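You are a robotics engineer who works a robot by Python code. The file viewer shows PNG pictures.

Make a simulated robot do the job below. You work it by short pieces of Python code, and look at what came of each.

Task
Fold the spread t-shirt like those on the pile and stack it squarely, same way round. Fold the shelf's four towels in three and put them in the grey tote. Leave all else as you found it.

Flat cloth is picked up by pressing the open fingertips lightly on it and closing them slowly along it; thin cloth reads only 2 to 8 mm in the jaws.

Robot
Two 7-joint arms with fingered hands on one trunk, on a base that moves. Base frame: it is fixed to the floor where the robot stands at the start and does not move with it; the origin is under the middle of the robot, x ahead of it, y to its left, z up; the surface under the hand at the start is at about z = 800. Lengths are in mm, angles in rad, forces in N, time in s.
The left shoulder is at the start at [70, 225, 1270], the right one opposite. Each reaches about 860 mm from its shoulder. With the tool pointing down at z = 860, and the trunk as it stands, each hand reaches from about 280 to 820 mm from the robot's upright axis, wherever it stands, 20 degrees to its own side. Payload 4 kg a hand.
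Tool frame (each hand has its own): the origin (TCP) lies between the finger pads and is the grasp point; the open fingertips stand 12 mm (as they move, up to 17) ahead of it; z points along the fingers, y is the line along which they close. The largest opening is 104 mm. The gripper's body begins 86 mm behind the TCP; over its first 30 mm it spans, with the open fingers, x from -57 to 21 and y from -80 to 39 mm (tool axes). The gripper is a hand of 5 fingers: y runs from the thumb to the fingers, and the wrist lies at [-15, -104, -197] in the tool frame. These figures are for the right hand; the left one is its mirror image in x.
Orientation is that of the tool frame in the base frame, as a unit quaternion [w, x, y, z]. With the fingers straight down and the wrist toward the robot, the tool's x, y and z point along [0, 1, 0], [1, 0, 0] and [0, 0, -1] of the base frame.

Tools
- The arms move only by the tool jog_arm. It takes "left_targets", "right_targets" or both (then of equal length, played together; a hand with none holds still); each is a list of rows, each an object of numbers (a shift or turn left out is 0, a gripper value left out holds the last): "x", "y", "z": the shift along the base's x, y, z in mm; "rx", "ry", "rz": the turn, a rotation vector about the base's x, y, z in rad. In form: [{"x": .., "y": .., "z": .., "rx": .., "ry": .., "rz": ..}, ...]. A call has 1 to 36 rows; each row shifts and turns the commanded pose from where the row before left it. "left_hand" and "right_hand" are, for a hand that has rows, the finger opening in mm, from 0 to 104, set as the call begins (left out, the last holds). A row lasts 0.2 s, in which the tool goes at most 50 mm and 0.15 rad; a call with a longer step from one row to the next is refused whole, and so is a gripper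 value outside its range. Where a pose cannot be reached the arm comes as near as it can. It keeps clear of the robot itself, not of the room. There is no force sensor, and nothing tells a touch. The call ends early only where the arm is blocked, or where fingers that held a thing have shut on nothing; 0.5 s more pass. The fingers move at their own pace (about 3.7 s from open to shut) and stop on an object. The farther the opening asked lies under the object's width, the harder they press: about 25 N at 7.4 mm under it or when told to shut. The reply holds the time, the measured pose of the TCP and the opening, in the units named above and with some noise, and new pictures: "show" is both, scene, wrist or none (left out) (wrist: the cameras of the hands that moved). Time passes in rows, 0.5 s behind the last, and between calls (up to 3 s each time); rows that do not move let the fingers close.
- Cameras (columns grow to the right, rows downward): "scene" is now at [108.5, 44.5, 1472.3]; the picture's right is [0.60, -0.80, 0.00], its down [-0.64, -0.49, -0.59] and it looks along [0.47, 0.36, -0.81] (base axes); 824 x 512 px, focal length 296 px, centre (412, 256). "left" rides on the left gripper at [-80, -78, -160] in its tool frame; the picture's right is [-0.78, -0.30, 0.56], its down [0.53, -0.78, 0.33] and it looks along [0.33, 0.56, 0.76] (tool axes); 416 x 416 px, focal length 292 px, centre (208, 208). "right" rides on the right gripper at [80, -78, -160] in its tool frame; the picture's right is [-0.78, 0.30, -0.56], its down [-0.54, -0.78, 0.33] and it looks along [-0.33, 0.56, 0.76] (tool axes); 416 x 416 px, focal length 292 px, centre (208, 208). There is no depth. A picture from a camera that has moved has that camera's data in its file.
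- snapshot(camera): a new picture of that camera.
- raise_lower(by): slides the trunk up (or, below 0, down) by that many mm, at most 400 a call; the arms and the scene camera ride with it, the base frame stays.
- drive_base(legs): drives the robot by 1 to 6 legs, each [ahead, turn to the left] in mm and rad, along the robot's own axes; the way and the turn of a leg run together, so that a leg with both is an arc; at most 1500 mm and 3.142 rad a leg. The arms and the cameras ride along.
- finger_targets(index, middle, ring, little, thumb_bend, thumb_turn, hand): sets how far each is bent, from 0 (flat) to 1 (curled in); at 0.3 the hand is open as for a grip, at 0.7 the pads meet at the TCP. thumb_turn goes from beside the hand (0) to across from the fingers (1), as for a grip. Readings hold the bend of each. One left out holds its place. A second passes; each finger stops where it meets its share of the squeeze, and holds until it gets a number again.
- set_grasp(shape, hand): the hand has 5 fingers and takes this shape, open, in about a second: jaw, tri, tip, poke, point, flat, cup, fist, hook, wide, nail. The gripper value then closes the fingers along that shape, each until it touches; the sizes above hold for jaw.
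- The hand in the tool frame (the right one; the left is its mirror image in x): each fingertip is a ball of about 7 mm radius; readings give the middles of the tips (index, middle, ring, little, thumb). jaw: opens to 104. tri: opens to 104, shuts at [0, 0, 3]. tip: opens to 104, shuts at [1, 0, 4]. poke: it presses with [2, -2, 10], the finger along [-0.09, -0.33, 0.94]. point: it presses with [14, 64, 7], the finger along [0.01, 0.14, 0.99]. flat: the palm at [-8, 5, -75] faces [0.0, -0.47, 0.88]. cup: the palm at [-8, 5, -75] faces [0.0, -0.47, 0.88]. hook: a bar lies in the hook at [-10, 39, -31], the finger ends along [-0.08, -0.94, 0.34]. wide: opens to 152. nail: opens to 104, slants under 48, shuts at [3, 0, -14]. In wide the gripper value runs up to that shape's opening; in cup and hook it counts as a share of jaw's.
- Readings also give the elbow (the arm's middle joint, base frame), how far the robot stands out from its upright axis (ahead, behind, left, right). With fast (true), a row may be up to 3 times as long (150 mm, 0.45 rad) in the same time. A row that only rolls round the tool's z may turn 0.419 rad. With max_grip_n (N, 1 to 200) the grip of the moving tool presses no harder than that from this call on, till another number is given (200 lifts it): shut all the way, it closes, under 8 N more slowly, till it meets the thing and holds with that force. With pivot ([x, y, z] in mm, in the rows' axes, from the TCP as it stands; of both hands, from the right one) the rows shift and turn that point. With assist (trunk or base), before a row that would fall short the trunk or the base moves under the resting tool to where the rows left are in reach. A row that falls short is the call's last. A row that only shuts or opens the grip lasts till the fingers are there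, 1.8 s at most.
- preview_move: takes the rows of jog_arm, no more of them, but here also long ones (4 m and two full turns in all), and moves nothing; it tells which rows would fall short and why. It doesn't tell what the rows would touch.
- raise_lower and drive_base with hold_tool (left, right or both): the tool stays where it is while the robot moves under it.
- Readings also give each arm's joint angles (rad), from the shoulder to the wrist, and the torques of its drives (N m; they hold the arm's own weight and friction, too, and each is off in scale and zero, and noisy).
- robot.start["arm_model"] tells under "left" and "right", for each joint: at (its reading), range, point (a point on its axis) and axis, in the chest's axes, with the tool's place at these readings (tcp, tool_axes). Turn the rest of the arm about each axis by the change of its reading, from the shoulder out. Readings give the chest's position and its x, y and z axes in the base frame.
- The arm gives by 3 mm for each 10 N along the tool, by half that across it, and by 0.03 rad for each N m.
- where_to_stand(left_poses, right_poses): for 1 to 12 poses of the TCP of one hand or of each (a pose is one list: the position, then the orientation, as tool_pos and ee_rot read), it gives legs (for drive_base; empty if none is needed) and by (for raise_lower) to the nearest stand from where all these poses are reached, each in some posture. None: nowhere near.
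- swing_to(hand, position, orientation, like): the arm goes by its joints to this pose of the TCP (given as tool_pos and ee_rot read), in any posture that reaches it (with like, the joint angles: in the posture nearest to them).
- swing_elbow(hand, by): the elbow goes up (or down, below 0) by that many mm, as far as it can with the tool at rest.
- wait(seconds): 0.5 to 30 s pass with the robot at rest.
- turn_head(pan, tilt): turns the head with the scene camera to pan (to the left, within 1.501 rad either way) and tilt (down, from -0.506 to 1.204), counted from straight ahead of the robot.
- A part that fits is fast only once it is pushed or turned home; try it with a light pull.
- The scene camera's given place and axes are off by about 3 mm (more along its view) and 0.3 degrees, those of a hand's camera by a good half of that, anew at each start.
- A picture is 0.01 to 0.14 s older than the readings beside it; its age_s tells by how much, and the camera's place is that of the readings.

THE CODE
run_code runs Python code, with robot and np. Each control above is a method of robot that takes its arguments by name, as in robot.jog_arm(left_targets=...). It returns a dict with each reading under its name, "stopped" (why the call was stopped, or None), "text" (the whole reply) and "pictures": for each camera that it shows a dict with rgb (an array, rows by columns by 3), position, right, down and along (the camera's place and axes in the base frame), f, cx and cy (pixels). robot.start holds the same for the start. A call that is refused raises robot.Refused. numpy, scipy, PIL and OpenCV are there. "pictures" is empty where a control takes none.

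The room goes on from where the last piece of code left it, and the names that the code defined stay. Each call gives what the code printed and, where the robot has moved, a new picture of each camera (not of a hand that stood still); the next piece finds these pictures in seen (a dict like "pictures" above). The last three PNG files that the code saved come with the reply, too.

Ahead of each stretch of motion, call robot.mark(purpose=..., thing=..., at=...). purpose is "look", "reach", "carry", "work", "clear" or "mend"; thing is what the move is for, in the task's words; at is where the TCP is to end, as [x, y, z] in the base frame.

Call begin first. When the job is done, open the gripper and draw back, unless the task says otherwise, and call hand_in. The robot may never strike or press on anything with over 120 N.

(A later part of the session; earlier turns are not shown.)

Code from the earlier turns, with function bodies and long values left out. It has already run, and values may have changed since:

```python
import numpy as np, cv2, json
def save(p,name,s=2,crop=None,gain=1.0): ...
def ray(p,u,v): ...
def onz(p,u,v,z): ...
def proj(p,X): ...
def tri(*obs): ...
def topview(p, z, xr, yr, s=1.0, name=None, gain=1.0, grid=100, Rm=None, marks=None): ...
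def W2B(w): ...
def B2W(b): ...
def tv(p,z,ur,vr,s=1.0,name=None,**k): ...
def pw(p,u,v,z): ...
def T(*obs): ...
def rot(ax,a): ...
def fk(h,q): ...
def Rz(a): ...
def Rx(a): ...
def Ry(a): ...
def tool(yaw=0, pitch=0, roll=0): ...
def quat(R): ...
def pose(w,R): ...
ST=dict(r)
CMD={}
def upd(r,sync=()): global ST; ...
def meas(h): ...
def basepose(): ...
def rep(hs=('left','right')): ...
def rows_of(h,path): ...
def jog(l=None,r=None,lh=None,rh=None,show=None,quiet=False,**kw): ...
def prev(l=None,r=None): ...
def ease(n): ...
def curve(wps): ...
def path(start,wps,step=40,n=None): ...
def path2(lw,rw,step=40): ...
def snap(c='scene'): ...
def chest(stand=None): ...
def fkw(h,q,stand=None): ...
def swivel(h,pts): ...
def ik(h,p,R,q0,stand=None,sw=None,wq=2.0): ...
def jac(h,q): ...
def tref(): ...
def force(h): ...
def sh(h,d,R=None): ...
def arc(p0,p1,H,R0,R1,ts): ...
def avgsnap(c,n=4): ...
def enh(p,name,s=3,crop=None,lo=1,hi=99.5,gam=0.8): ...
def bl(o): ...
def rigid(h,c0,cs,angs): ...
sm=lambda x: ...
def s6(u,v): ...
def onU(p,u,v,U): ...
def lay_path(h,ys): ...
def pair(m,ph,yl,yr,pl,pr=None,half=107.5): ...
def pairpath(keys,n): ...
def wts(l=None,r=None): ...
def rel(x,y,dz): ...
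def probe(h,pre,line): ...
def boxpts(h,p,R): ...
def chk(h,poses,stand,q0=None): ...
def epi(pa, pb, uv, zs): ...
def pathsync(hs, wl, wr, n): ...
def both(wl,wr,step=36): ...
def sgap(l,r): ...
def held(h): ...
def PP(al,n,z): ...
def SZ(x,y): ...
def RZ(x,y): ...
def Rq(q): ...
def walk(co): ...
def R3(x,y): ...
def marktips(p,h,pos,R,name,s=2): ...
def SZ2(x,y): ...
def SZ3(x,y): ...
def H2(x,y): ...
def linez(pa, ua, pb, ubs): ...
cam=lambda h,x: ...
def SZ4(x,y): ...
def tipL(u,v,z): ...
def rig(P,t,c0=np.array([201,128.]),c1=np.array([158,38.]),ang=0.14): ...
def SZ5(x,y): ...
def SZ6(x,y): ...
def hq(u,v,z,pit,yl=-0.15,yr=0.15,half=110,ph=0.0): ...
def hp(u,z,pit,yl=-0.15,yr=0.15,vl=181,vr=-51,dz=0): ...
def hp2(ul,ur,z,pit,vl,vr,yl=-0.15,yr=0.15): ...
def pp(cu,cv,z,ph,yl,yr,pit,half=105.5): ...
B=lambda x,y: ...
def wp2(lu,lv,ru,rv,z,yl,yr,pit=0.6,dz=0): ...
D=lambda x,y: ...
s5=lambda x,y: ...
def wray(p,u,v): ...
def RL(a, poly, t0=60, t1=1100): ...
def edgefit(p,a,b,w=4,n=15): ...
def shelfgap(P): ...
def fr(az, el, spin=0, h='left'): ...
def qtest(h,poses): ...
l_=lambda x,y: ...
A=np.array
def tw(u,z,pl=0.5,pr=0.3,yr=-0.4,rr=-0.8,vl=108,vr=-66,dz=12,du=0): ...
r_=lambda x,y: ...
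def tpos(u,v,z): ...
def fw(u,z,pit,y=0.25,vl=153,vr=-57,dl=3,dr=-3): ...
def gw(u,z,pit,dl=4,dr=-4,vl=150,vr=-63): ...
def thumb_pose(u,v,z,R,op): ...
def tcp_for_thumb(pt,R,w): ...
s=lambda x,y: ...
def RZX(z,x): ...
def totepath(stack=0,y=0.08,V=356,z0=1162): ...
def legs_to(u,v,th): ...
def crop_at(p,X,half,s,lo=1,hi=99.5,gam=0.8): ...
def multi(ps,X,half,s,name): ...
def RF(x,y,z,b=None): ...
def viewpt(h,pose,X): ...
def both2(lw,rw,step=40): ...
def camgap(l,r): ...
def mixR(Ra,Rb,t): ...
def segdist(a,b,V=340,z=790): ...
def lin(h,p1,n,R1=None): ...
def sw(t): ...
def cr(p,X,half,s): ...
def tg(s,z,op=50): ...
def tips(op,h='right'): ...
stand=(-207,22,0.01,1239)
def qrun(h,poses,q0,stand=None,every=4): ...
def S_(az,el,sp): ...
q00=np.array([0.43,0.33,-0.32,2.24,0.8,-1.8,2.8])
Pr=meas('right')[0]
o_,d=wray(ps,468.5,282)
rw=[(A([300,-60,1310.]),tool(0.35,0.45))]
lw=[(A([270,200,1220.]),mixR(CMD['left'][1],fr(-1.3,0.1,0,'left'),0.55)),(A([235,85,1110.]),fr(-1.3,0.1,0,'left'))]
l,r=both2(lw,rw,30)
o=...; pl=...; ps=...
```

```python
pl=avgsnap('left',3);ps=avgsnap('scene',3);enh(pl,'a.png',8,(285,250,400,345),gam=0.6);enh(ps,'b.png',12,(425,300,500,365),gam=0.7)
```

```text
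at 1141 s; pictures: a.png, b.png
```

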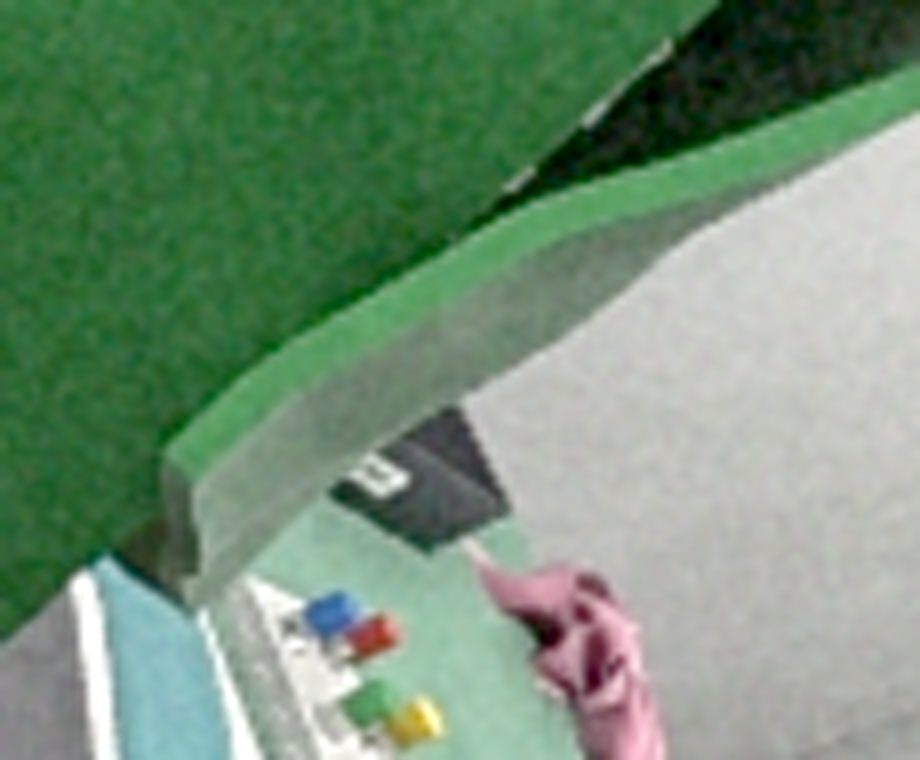

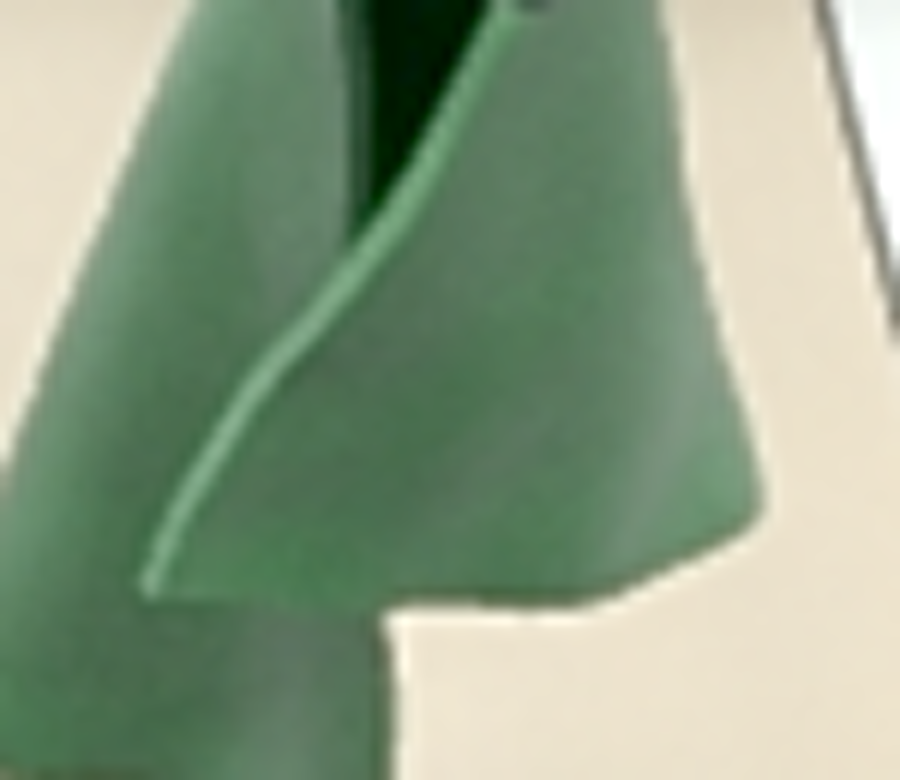

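```python
Sx,e=T((pl,285+178/8,250+468/8),(ps,425+148/12,300+592/12));print(Sx,e,np.linalg.norm(Sx-meas('right')[0]))
poly=[(ps,425+x/12,300+y/12) for x,y in [(148,592),(190,490),(265,375),(340,285),(400,205),(500,20)]]
for x,y in [(270,378),(400,305),(530,222),(700,165)]: print('hem',RL((pl,285+x/8,250+y/8),poly))
poly=[(pl,285+x/8,250+y/8) for x,y in [(178,468),(185,530),(190,600)]]
for x,y in [(250,598),(380,603),(560,606)]: print('long',RL((ps,425+x/12,300+y/12),poly))
poly=[(pl,285+x/8,250+y/8) for x,y in [(500,205),(600,115),(715,5)]]
for x,y in [(350,220),(350,100)]: print('inner edge',RL((ps,425+x/12,300+y/12),poly))
```

```text
[ 231.9  -23.7 1115.4] [1.7, 1.7] 209.49200776986112
hem (array([ 241.,  -30., 1127.]), 0.0)
hem (array([ 245.,  -37., 1141.]), 0.0)
hem (array([ 251.,  -45., 1156.]), 0.1)
hem (array([ 252.,  -53., 1173.]), 0.0)
long (array([ 234.,  -42., 1107.]), 0.2)
long (array([ 240.,  -66., 1095.]), 0.1)
long (array([ 249., -100., 1079.]), 5.3)
inner edge (array([ 265.,  -56., 1171.]), 0.0)
inner edge (array([ 277.,  -55., 1188.]), 9.6)
at 1141 s; pictures: none, as the robot has not moved
```

```python
zz=A([0.35,-0.92,0.17]);zz/=np.linalg.norm(zz);yy=A([0.915,0.3,-0.24]);yy-=zz*(yy@zz);yy/=np.linalg.norm(yy);Rs_=np.stack([np.cross(yy,zz),yy,zz],1)
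Ps=A([240.5,-46,1122.5])-2*yy-A([1.2,0.4,-0.6])
l=path('left',[(Ps-70*zz,Rs_),(Ps-30*zz,Rs_),(Ps,Rs_)],20);print(len(l))
o=jog(l=l,lh=26)
pl=avgsnap('left',2);ps=avgsnap('scene',2);enh(pl,'a.png',5,(150,170,350,350),gam=0.6);enh(ps,'b.png',8,(380,290,500,390),gam=0.7)
```

```text
12
t 1143.7 stop None base [-2.1037e+02  2.5100e+01  1.0000e-02] chest z 1438.9
  left [ 238.4  -47.9 1123.1] err [ 1.  -0.9 -0.5] [-0.001 -0.002 -0.002] w 24.8 elb [-184.  276. 1112.] q [-0.18  0.12 -0.61  1.81 -0.59 -0.04  2.46] tq [ 4.2 -2.6 -0.4  7.4 -0.1  1.  -0.1]
at 1144 s; pictures: scene, left, a.png, b.png
```

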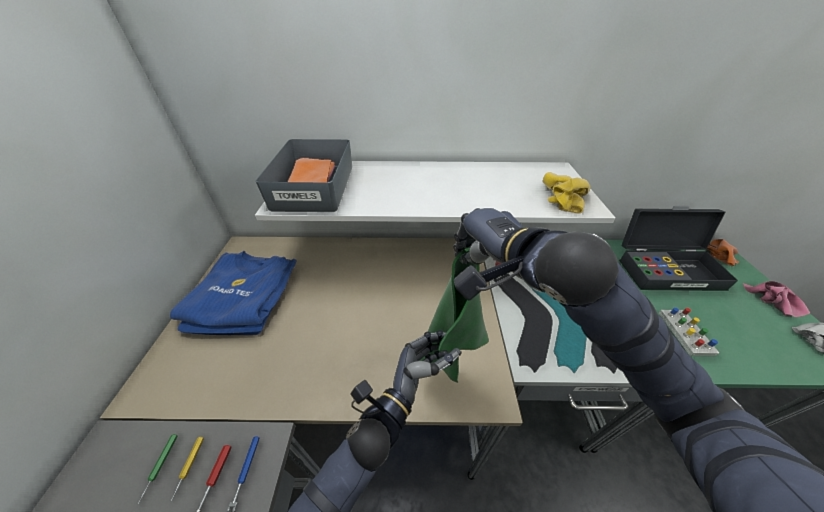

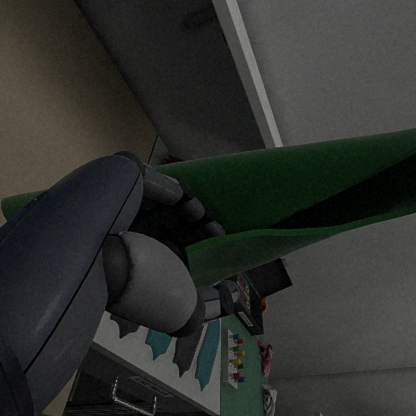

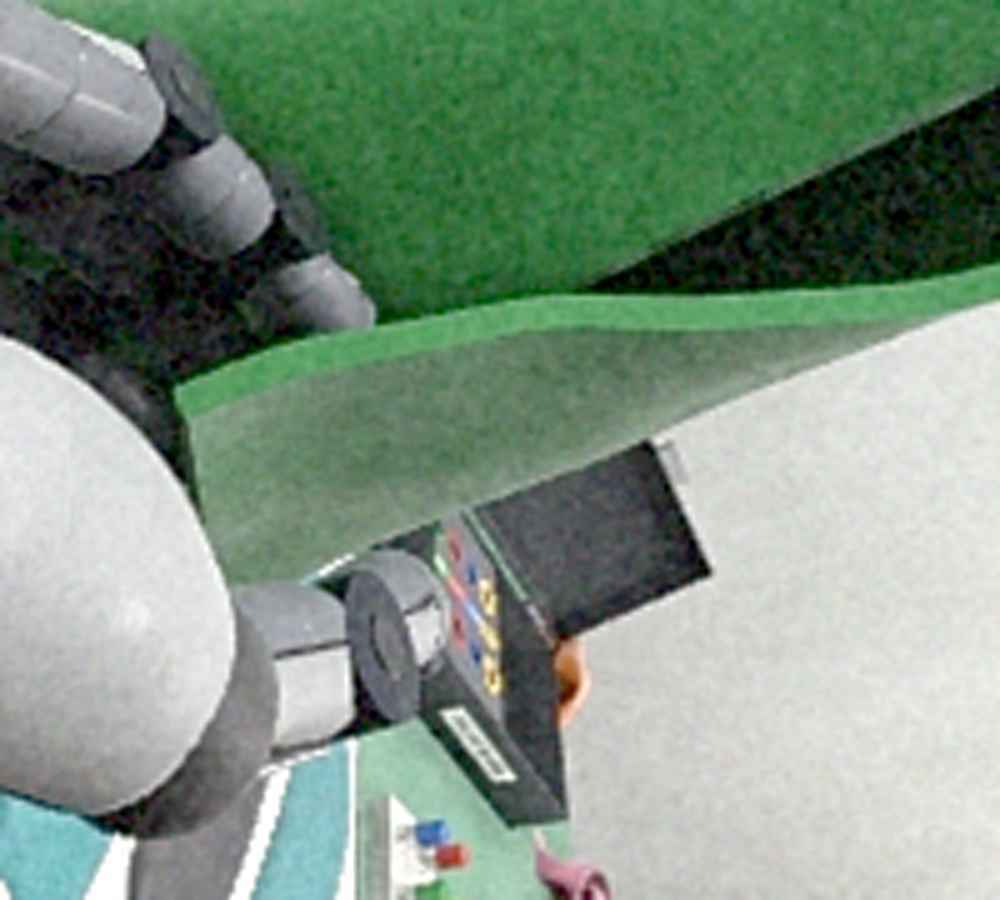

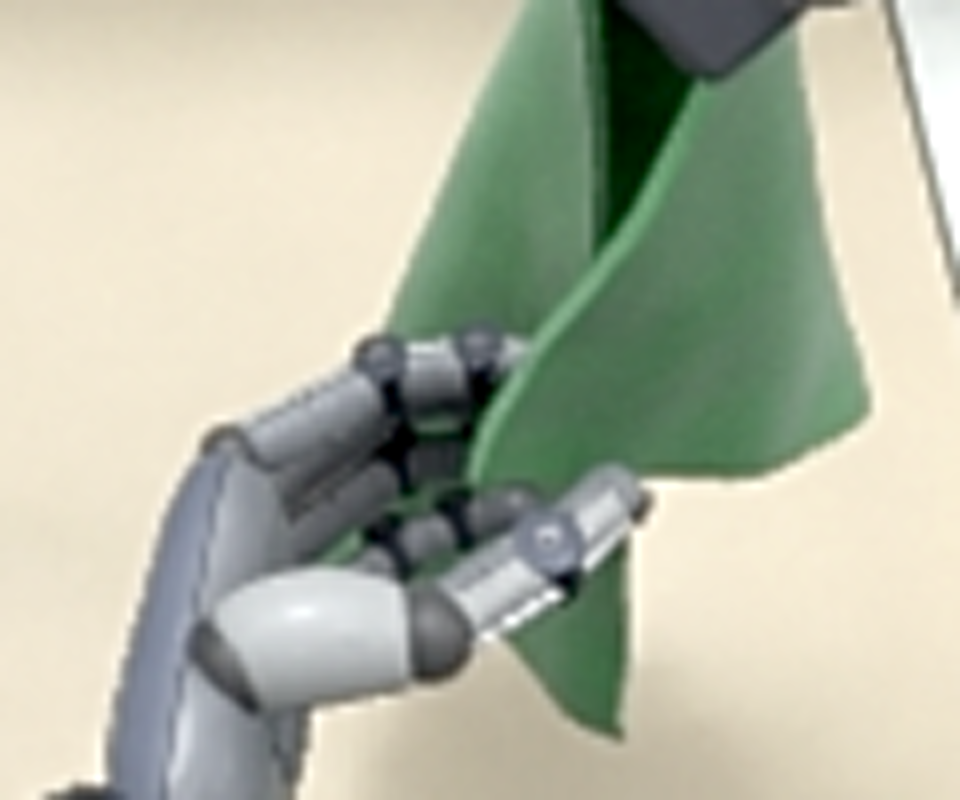

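```python
o=jog(l=[CMD['left']]*4,lh=0);print(np.array(ST['left_fingertips']).round(1))
Lh=tool(-0.25,0.25,0.55)
lw=[(A([228,10,1135.]),mixR(Rs_,Lh,0.35)),(A([215,75,1165.]),mixR(Rs_,Lh,0.7)),(A([192,130,1178.]),Lh)]
rw=[(A([280,-70,1268.]),S_(0.75,0.55,-0.4)),(A([240,-72,1210.]),S_(0.95,0.4,0.55)),(A([188,-68,1178.]),S_(1.1,0.25,1.35))]
l,r=both(lw,rw,40);print(len(l),camgap(l,r),[round(np.linalg.norm(a[0]-b[0])) for a,b in zip(l,r)])
q,mx=qrun('right',r,ST['right_joint angles'],None,4);o=prev(l,r)
```

```text
t 1146.3 stop None base [-2.1037e+02  2.5100e+01  1.0000e-02] chest z 1438.9
  left [ 238.3  -47.5 1123.2] err [ 0.8 -0.5 -0.4] [-0.001 -0.002 -0.002] w 0.0 elb [-184.  276. 1112.] q [-0.18  0.12 -0.61  1.81 -0.59 -0.04  2.46] tq [ 3.7 -2.9 -0.5  7.7 -0.1  1.  -0. ]
[[ -7.6   5.    4.5]
 [ 10.    3.6   3.8]
 [ 26.8  -0.8   1.1]
 [ 43.3   2.1 -12. ]
 [ -1.2  -7.1   3.4]]
21 244 [196, 193, 189, 184, 179, 174, 169, 165, 161, 156, 151, 149, 149, 153, 158, 165, 172, 180, 189, 195, 198]
[ 300.  -61. 1309.] 0.0 [ 0.7   0.52 -0.59  2.37  0.38 -1.53  0.69] elb [  65. -354. 1226.]
[ 292.  -67. 1290.] 0.0 [ 0.34  0.44 -0.46  2.45  0.09 -1.34  1.03] elb [ -17. -333. 1160.]
[ 277.  -70. 1263.] 0.0 [ 0.01  0.21 -0.38  2.48 -0.21 -1.16  1.37] elb [-115. -264. 1115.]
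[ 252.  -72. 1224.] 0.0 [-0.08  0.02 -0.27  2.5  -0.08 -1.39  1.59] elb [-146. -203. 1108.]
[ 219.  -71. 1194.] 0.0 [-0.09 -0.15 -0.07  2.51  0.16 -1.72  1.78] elb [-149. -151. 1112.]
[ 188.  -68. 1178.] 0.0 [-0.07 -0.28  0.12  2.48  0.37 -1.99  1.94] elb [-141. -113. 1120.]
every row is in reach
left fingertips at the last pose, as now bent (base frame): [[136.0, 188.0, 1178.0], [131.0, 202.0, 1170.0], [124.0, 217.0, 1163.0], [120.0, 237.0, 1165.0], [122.0, 190.0, 1173.0]]
right fingertips at the last pose, as now bent (base frame): [[207.0, 14.0, 1175.0], [187.0, 16.0, 1172.0], [173.0, 12.0, 1174.0], [157.0, 0.0, 1170.0], [198.0, 16.0, 1183.0]]
at 1147 s; pictures: scene, left
```

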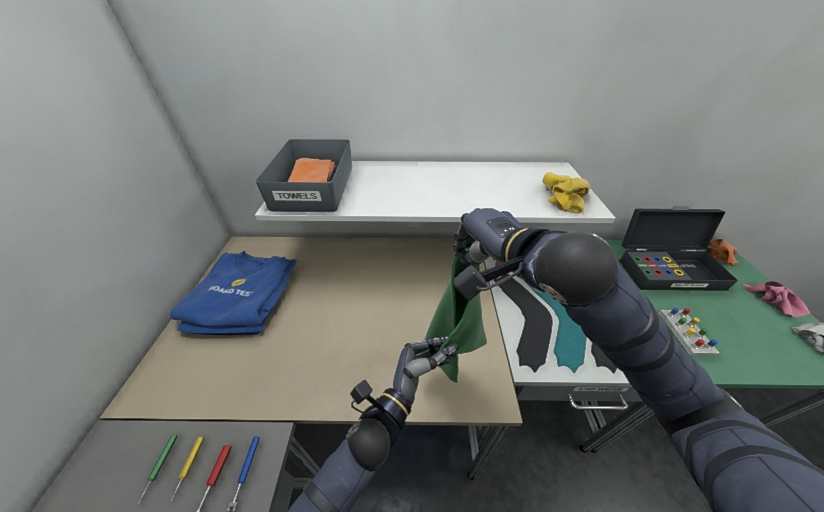

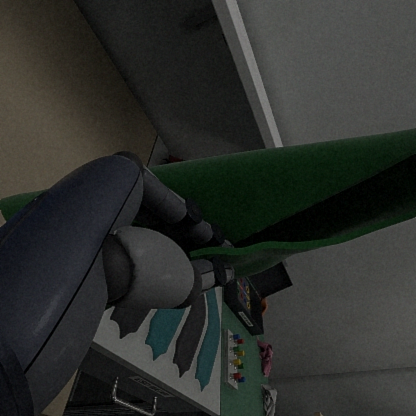

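```python
robot.mark(purpose='work',thing='green towel (spread it by its short side)',at=list(W2B([190,30,1178])))
o=jog(l=l,r=r)
ps=avgsnap('scene',2);pl=avgsnap('left',2);pr=avgsnap('right',2);save(ps,'a.png',4,(290,250,560,480));enh(pl,'b.png',2);save(pr,'c.png',2)
print(np.array(ST['left_fingertips'])[4],np.array(ST['right_fingertips'])[4])
```

```text
t 1151.6 stop None base [-2.1037e+02  2.5100e+01  1.0000e-02] chest z 1438.6
  left [ 192.9  129.6 1177.7] err [ 0.9 -0.4 -0.3] [-0.002  0.005  0.004] w 0.0 elb [ -40.  550. 1351.] q [ 0.85  1.2  -1.37  2.47  0.24 -0.74  1.68] tq [ 7.   4.6  5.2  3.6 -0.7  0.5 -0. ]
  right [ 188.4  -66.9 1178.2] err [0.4 1.1 0.2] [-0.002  0.001 -0.002] w 0.0 elb [-140. -273. 1116.] q [-0.07  0.22 -0.1   2.48  0.65 -1.73  2.44] tq [ 4.7  1.2  2.   4.   0.   0.8 -0.1]
[-1.2 -7.1  3.4] [-0.8 -3.7  2.7]
at 1153 s; pictures: scene, right, left, a.png, b.png, c.png
```

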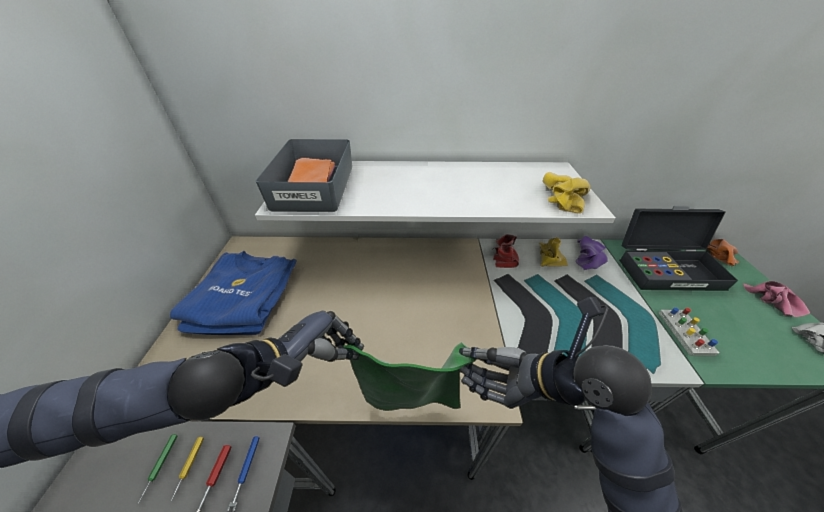

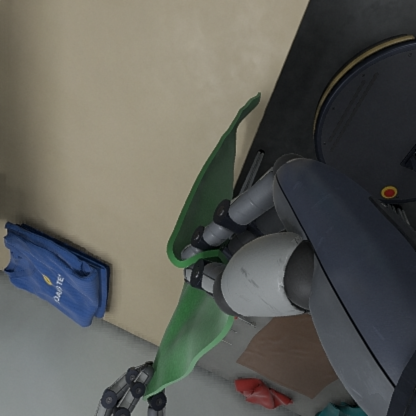

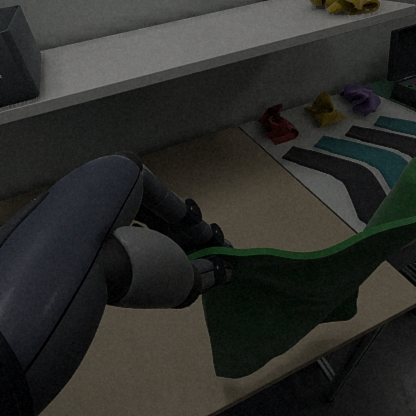

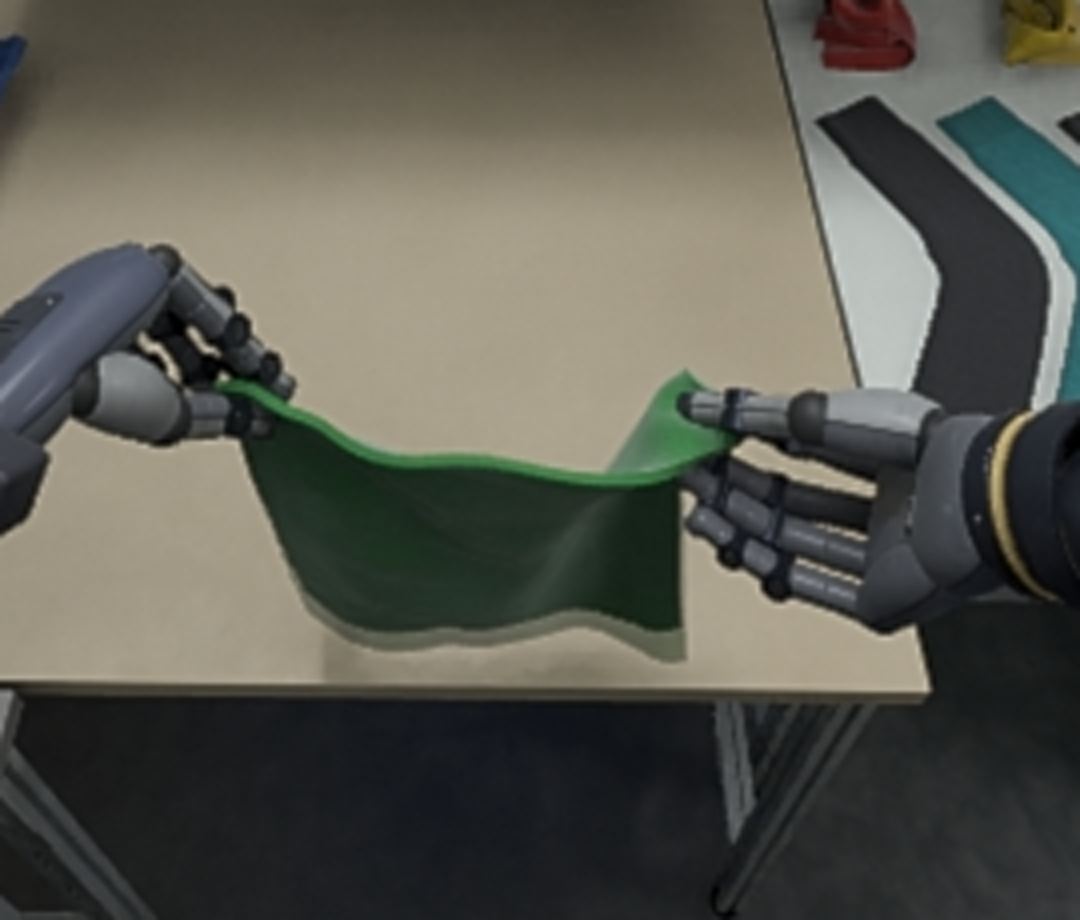

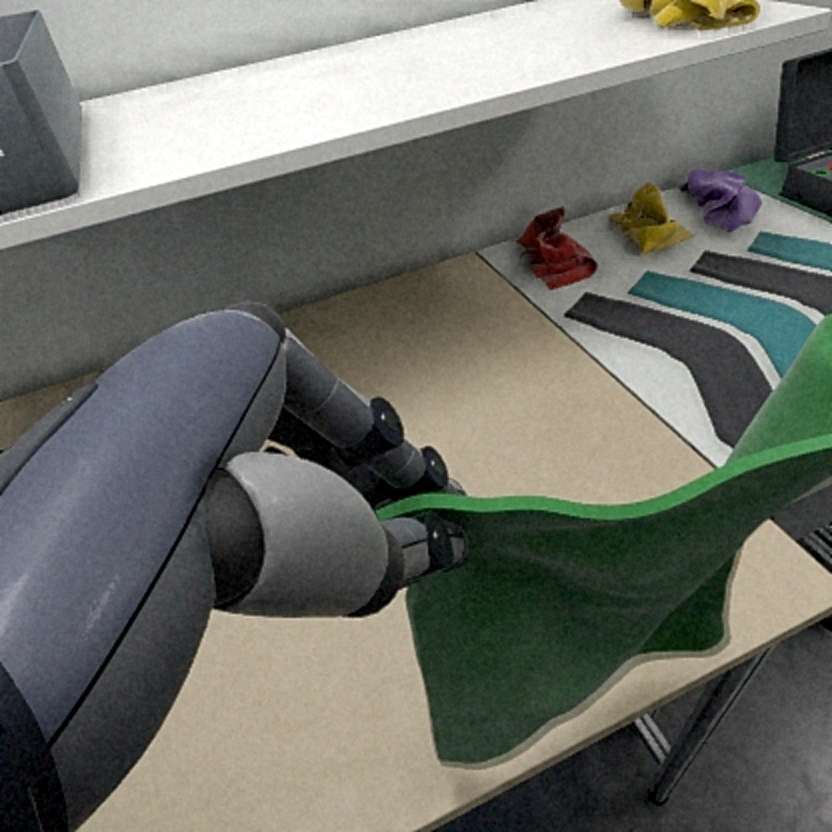

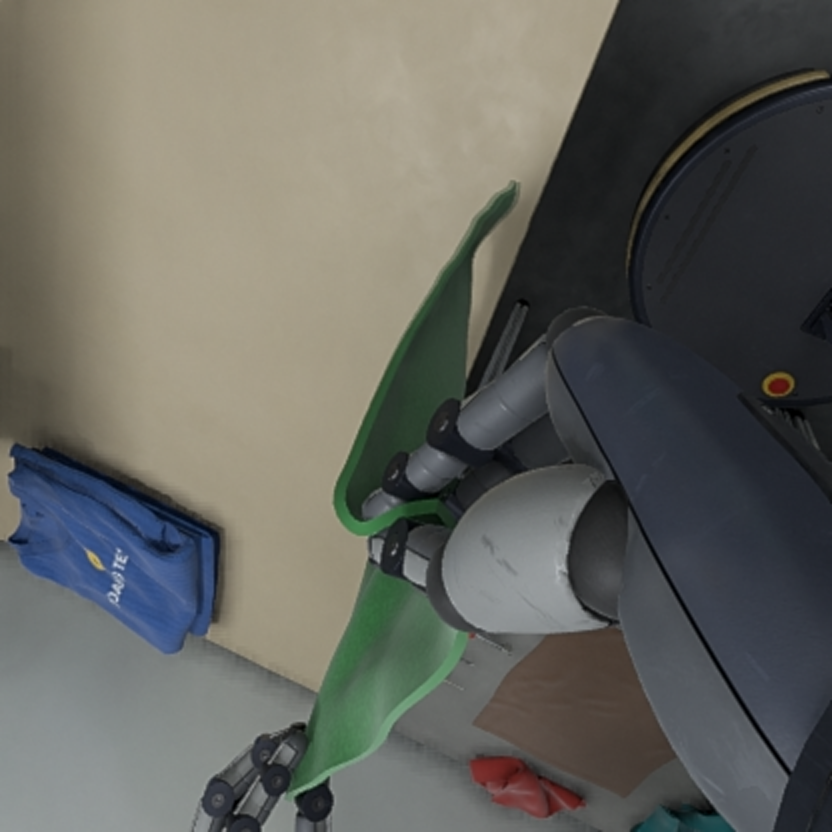

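```python
Rr=S_(1.3,0.2,1.35)
lw=[(A([165,132,1162.]),Lh),(A([152,132,1125.]),Lh),(A([152,132,1088.]),Lh)]
rw=[(A([160,-69,1162.]),Rr),(A([145,-69,1125.]),Rr),(A([145,-69,1088.]),S_(1.2,0.25,1.35))]
l,r=both(lw,rw,16);print(len(l))
q,mx=qrun('right',r,ST['right_joint angles'],None,2);o=prev(l,r)
if 'every row' in o['text']:
    o=jog(l=l,r=r)
    ps=avgsnap('scene',2);pl=avgsnap('left',2);pr=avgsnap('right',2);save(ps,'a.png',4,(290,280,560,510));save(pr,'c.png',2)
```

```text
12
[ 186.  -68. 1178.] 0.0 [-0.08  0.23 -0.09  2.48  0.67 -1.72  2.42] elb [-142. -276. 1116.]
[ 175.  -69. 1174.] 0.0 [-0.11  0.26 -0.06  2.47  0.76 -1.7   2.35] elb [-152. -285. 1119.]
[ 164.  -69. 1166.] 0.0 [-0.15  0.28 -0.02  2.45  0.84 -1.66  2.25] elb [-165. -293. 1122.]
[ 151.  -69. 1148.] 0.0 [-0.23  0.29 -0.02  2.44  0.85 -1.6   2.17] elb [-190. -296. 1126.]
[ 145.  -69. 1118.] 0.0 [-0.32  0.27 -0.03  2.4   0.8  -1.51  2.11] elb [-216. -291. 1130.]
[ 145.  -69. 1093.] 0.0 [-0.37  0.24 -0.06  2.37  0.68 -1.44  2.11] elb [-234. -280. 1132.]
[ 145.  -69. 1088.] 0.0 [-0.38  0.23 -0.07  2.37  0.66 -1.43  2.11] elb [-237. -278. 1132.]
every row is in reach
left fingertips at the last pose, as now bent (base frame): [[98.0, 174.0, 1088.0], [94.0, 188.0, 1080.0], [87.0, 203.0, 1073.0], [82.0, 223.0, 1075.0], [85.0, 176.0, 1083.0]]
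right fingertips at the last pose, as now bent (base frame): [[168.0, -3.0, 1084.0], [148.0, -3.0, 1082.0], [133.0, -8.0, 1083.0], [119.0, -22.0, 1080.0], [159.0, -2.0, 1091.0]]
t 1156.4 stop None base [-2.1037e+02  2.5100e+01  1.0000e-02] chest z 1438.6
  left [ 153.4  132.1 1087.3] err [ 1.4  0.1 -0.7] [-0.    -0.002 -0.001] w 0.0 elb [ -71.  544. 1310.] q [ 0.5   1.16 -1.38  2.37 -0.25 -0.64  1.87] tq [ 5.5  5.9  4.3  5.1 -0.6  0.5  0. ]
  right [ 144.7  -67.8 1087.9] err [-0.3  1.2 -0.1] [-0.001 -0.003  0.   ] w 0.0 elb [-237. -278. 1133.] q [-0.38  0.23 -0.07  2.37  0.66 -1.42  2.12] tq [ 2.4  1.1  1.8  4.5  0.3  0.6 -0. ]
at 1158 s; pictures: scene, right, left, a.png, c.png
```

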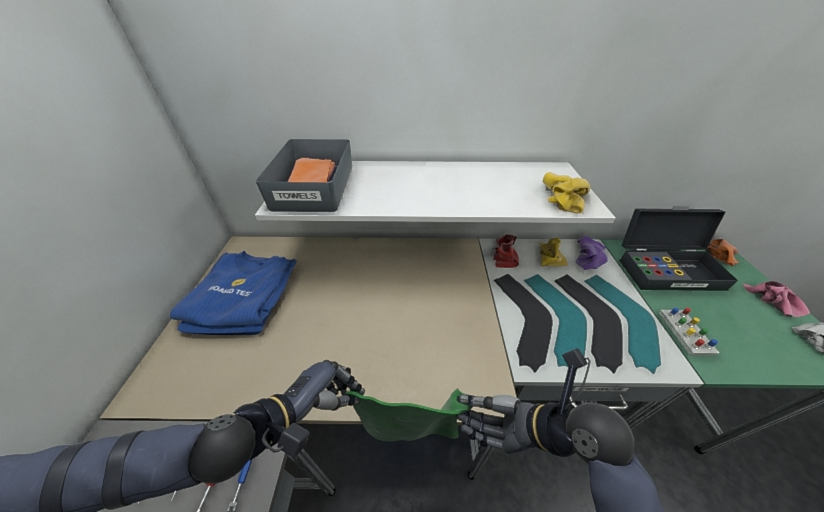

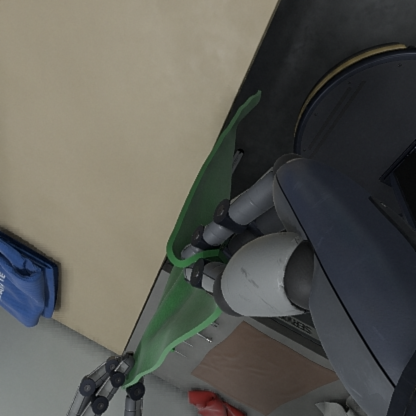

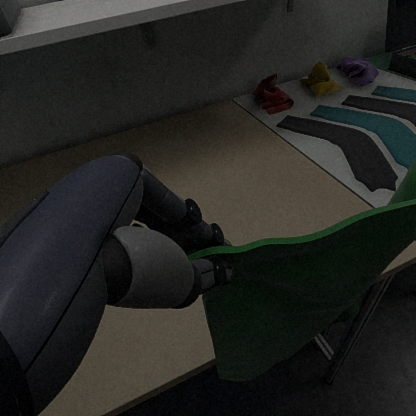

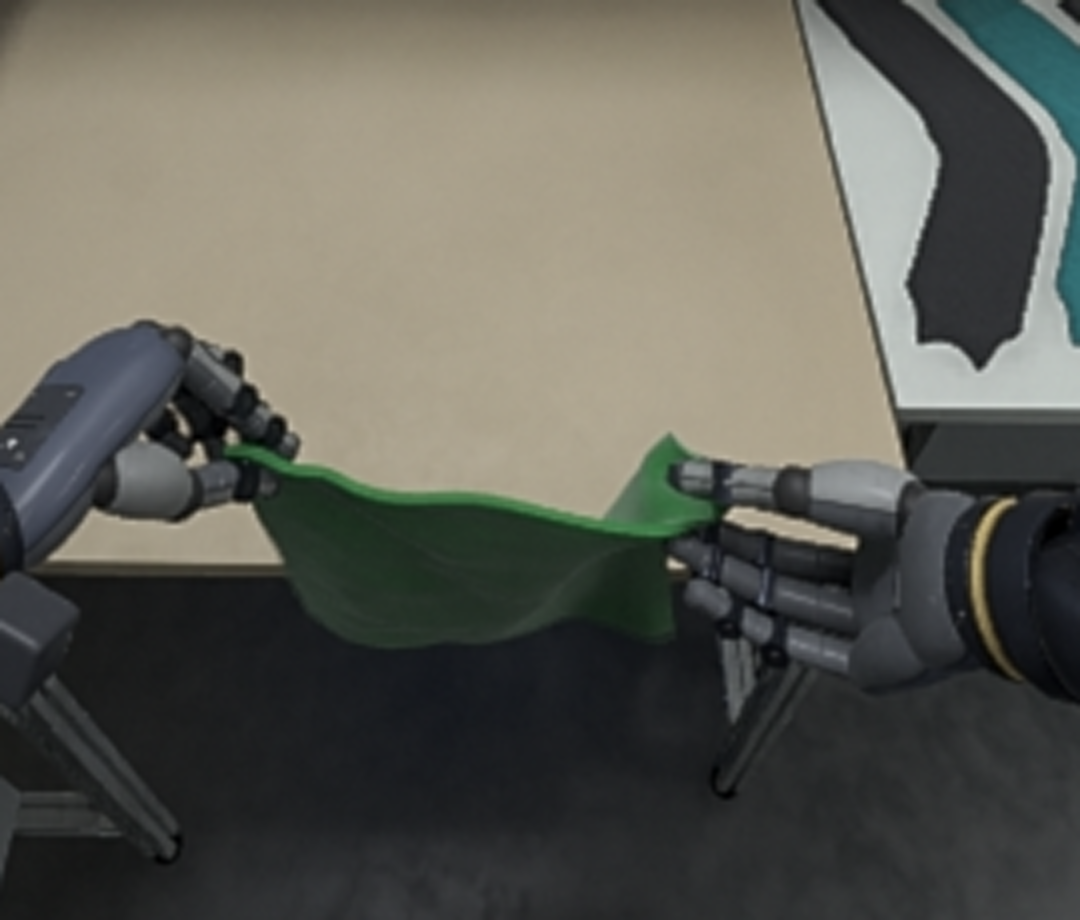

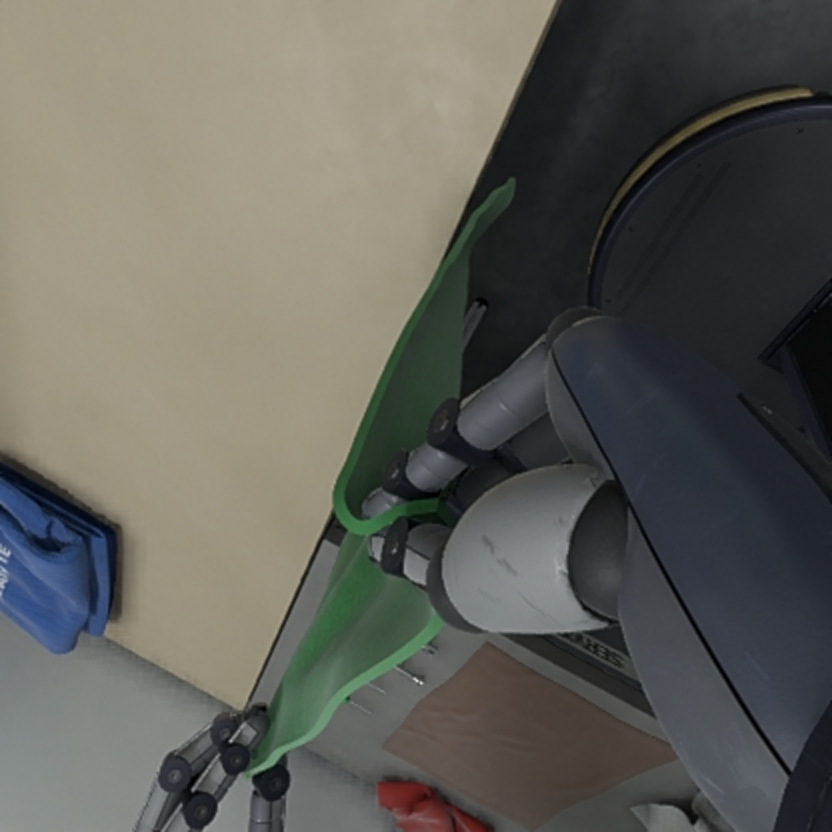

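```python
robot.mark(purpose='work',thing='green towel (draw it flat onto the table)',at=list(W2B([440,32,895])))
o=robot.raise_lower(by=-190);upd(o,('left','right'));rep()
Lh2=tool(-0.25,0.1,0.5)
lw=[(A([250,134,900.]),Lh),(A([350,134,898.]),Lh2),(A([430,134,895.]),Lh2)]
rw=[(A([236,-68,902.]),S_(1.15,0.35,1.3)),(A([332,-68,902.]),S_(1.15,0.5,1.25)),(A([410,-68,900.]),S_(1.15,0.55,1.2))]
l,r=both(lw,rw,26);print(len(l),camgap(l,r));o=prev(l,r)
if 'every row' in o['text']:
    o=jog(l=l,r=r)
    ps=avgsnap('scene',2);pl=avgsnap('left',2);pr=avgsnap('right',2);save(ps,'a.png',4,(280,220,560,460));save(pr,'c.png',2);tv(ps,803,(100,520),(-160,220),2.2,'b.png')
```

```text
t 1160.9 stop None base [-2.1037e+02  2.5100e+01  1.0000e-02] chest z 1249.4
  left [152.4 131.7 897.6] err [0. 0. 0.] [0. 0. 0.] w 0.0 elb [ -69.  545. 1122.] q [ 0.53  1.16 -1.41  2.36 -0.26 -0.65  1.88] tq [ 5.4  6.   4.   5.3 -0.7  0.4  0. ]
  right [144.5 -67.6 899.6] err [0. 0. 0.] [0. 0. 0.] w 0.0 elb [-237. -278.  944.] q [-0.38  0.24 -0.08  2.37  0.66 -1.42  2.12] tq [ 1.9  1.4  1.8  4.5  0.2  0.8 -0.1]
12 332
every row is in reach
left fingertips at the last pose, as now bent (base frame): [[352.0, 283.0, 894.0], [348.0, 298.0, 887.0], [341.0, 313.0, 881.0], [339.0, 334.0, 885.0], [338.0, 286.0, 891.0]]
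right fingertips at the last pose, as now bent (base frame): [[413.0, 99.0, 895.0], [393.0, 98.0, 891.0], [379.0, 92.0, 891.0], [365.0, 78.0, 890.0], [403.0, 101.0, 900.0]]
t 1164.3 stop None base [-2.1037e+02  2.5100e+01  1.0000e-02] chest z 1249.0
  left [430.6 134.3 895.1] err [0.6 0.3 0.1] [-0.002  0.     0.002] w 0.0 elb [ 141.  417. 1239.] q [ 1.58  0.57 -2.25  1.39  1.38 -0.04  1.04] tq [16.7  0.6  6.2 -1.2 -0.1  0.8  0. ]
  right [410.3 -68.4 898.7] err [ 0.3 -0.4 -1.3] [-0.001  0.006 -0.005] w 0.0 elb [  42. -267.  980.] q [ 0.53  0.23 -0.39  1.56  0.51 -1.52  2.18] tq [11.4  0.3  3.8  4.2 -0.2  0.6 -0.1]
at 1166 s; pictures: scene, right, left, a.png, c.png, b.png
```

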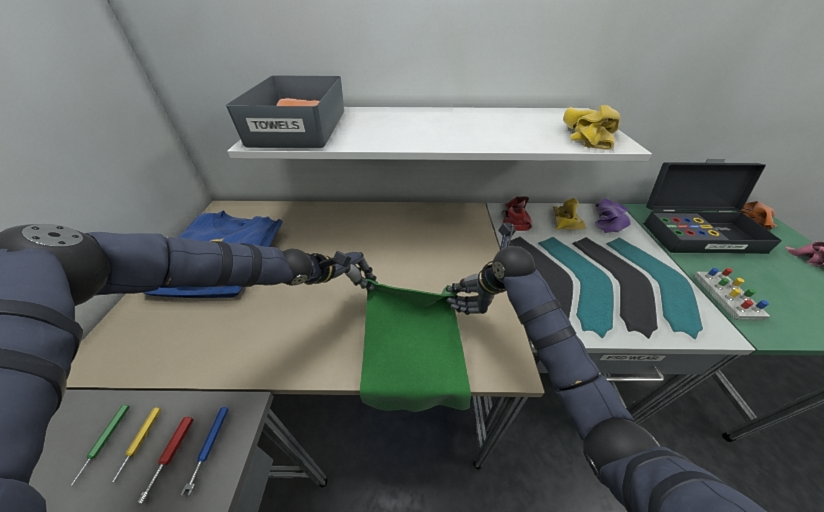

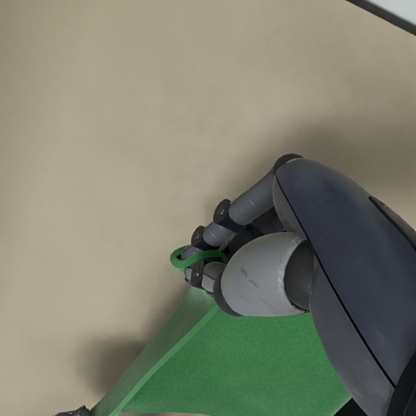

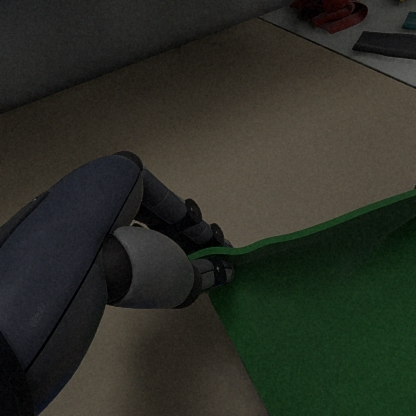

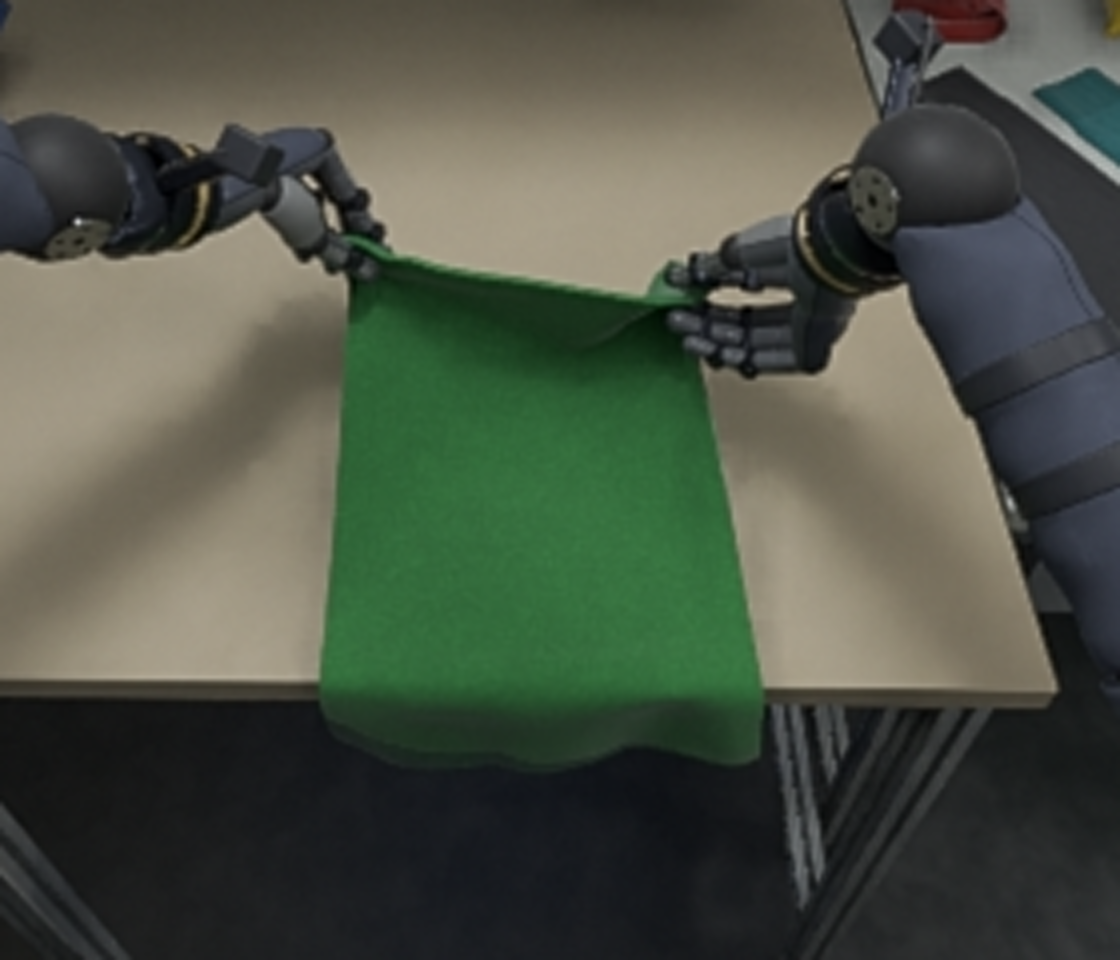

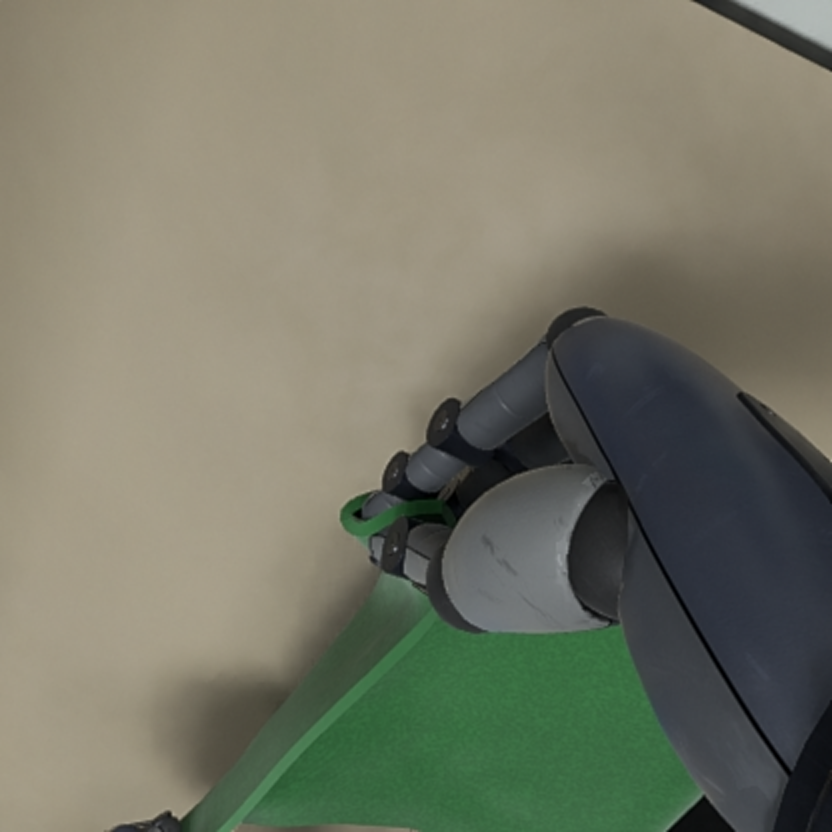

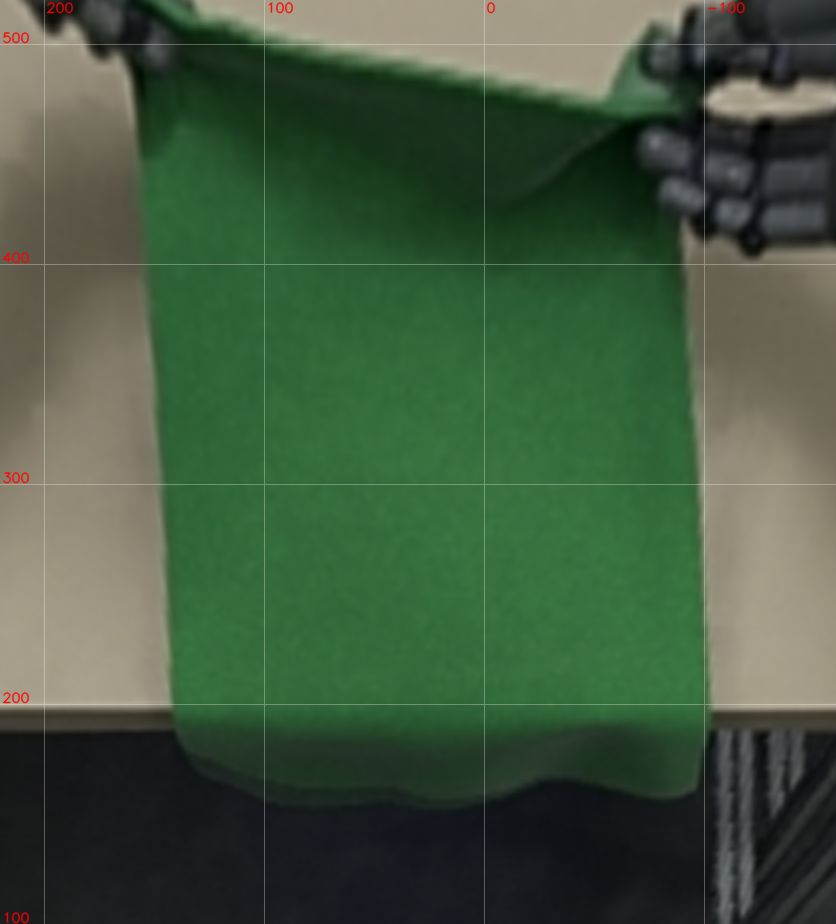

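```python
lw=[(A([476,126,890.]),Lh2)];rw=[(A([458,-77,894.]),S_(1.15,0.55,1.2))]
l,r=both(lw,rw,16);o=prev(l,r)
if 'every row' in o['text']:
    o=jog(l=l,r=r)
    ps=avgsnap('scene',3);pl=avgsnap('left',2);pr=avgsnap('right',2);save(ps,'a.png',7,(340,350,490,440));tv(ps,803,(100,560),(-160,220),2.2,'b.png')
```

```text
every row is in reach
left fingertips at the last pose, as now bent (base frame): [[398.0, 294.0, 889.0], [393.0, 309.0, 882.0], [387.0, 324.0, 876.0], [384.0, 344.0, 880.0], [384.0, 297.0, 886.0]]
right fingertips at the last pose, as now bent (base frame): [[460.0, 109.0, 890.0], [441.0, 109.0, 884.0], [427.0, 103.0, 885.0], [413.0, 88.0, 884.0], [451.0, 111.0, 894.0]]
t 1168.3 stop None base [-2.1037e+02  2.5100e+01  1.0000e-02] chest z 1248.9
  left [475.6 125.3 889.8] err [-0.4 -0.7 -0.2] [-0.002  0.     0.002] w 0.0 elb [ 173.  346. 1258.] q [ 1.65  0.32 -2.57  1.13  1.02  0.2   1.7 ] tq [18.5 -0.1  4.3 -3.1  0.2  0.3 -0. ]
  right [458.3 -77.4 893.2] err [ 0.3 -0.4 -0.8] [-0.     0.    -0.003] w 0.0 elb [  75. -264. 1004.] q [ 0.66  0.22 -0.41  1.32  0.56 -1.41  2.11] tq [12.   0.   4.   4.4 -0.1  0.5 -0.2]
at 1169 s; pictures: scene, right, left, a.png, b.png
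```

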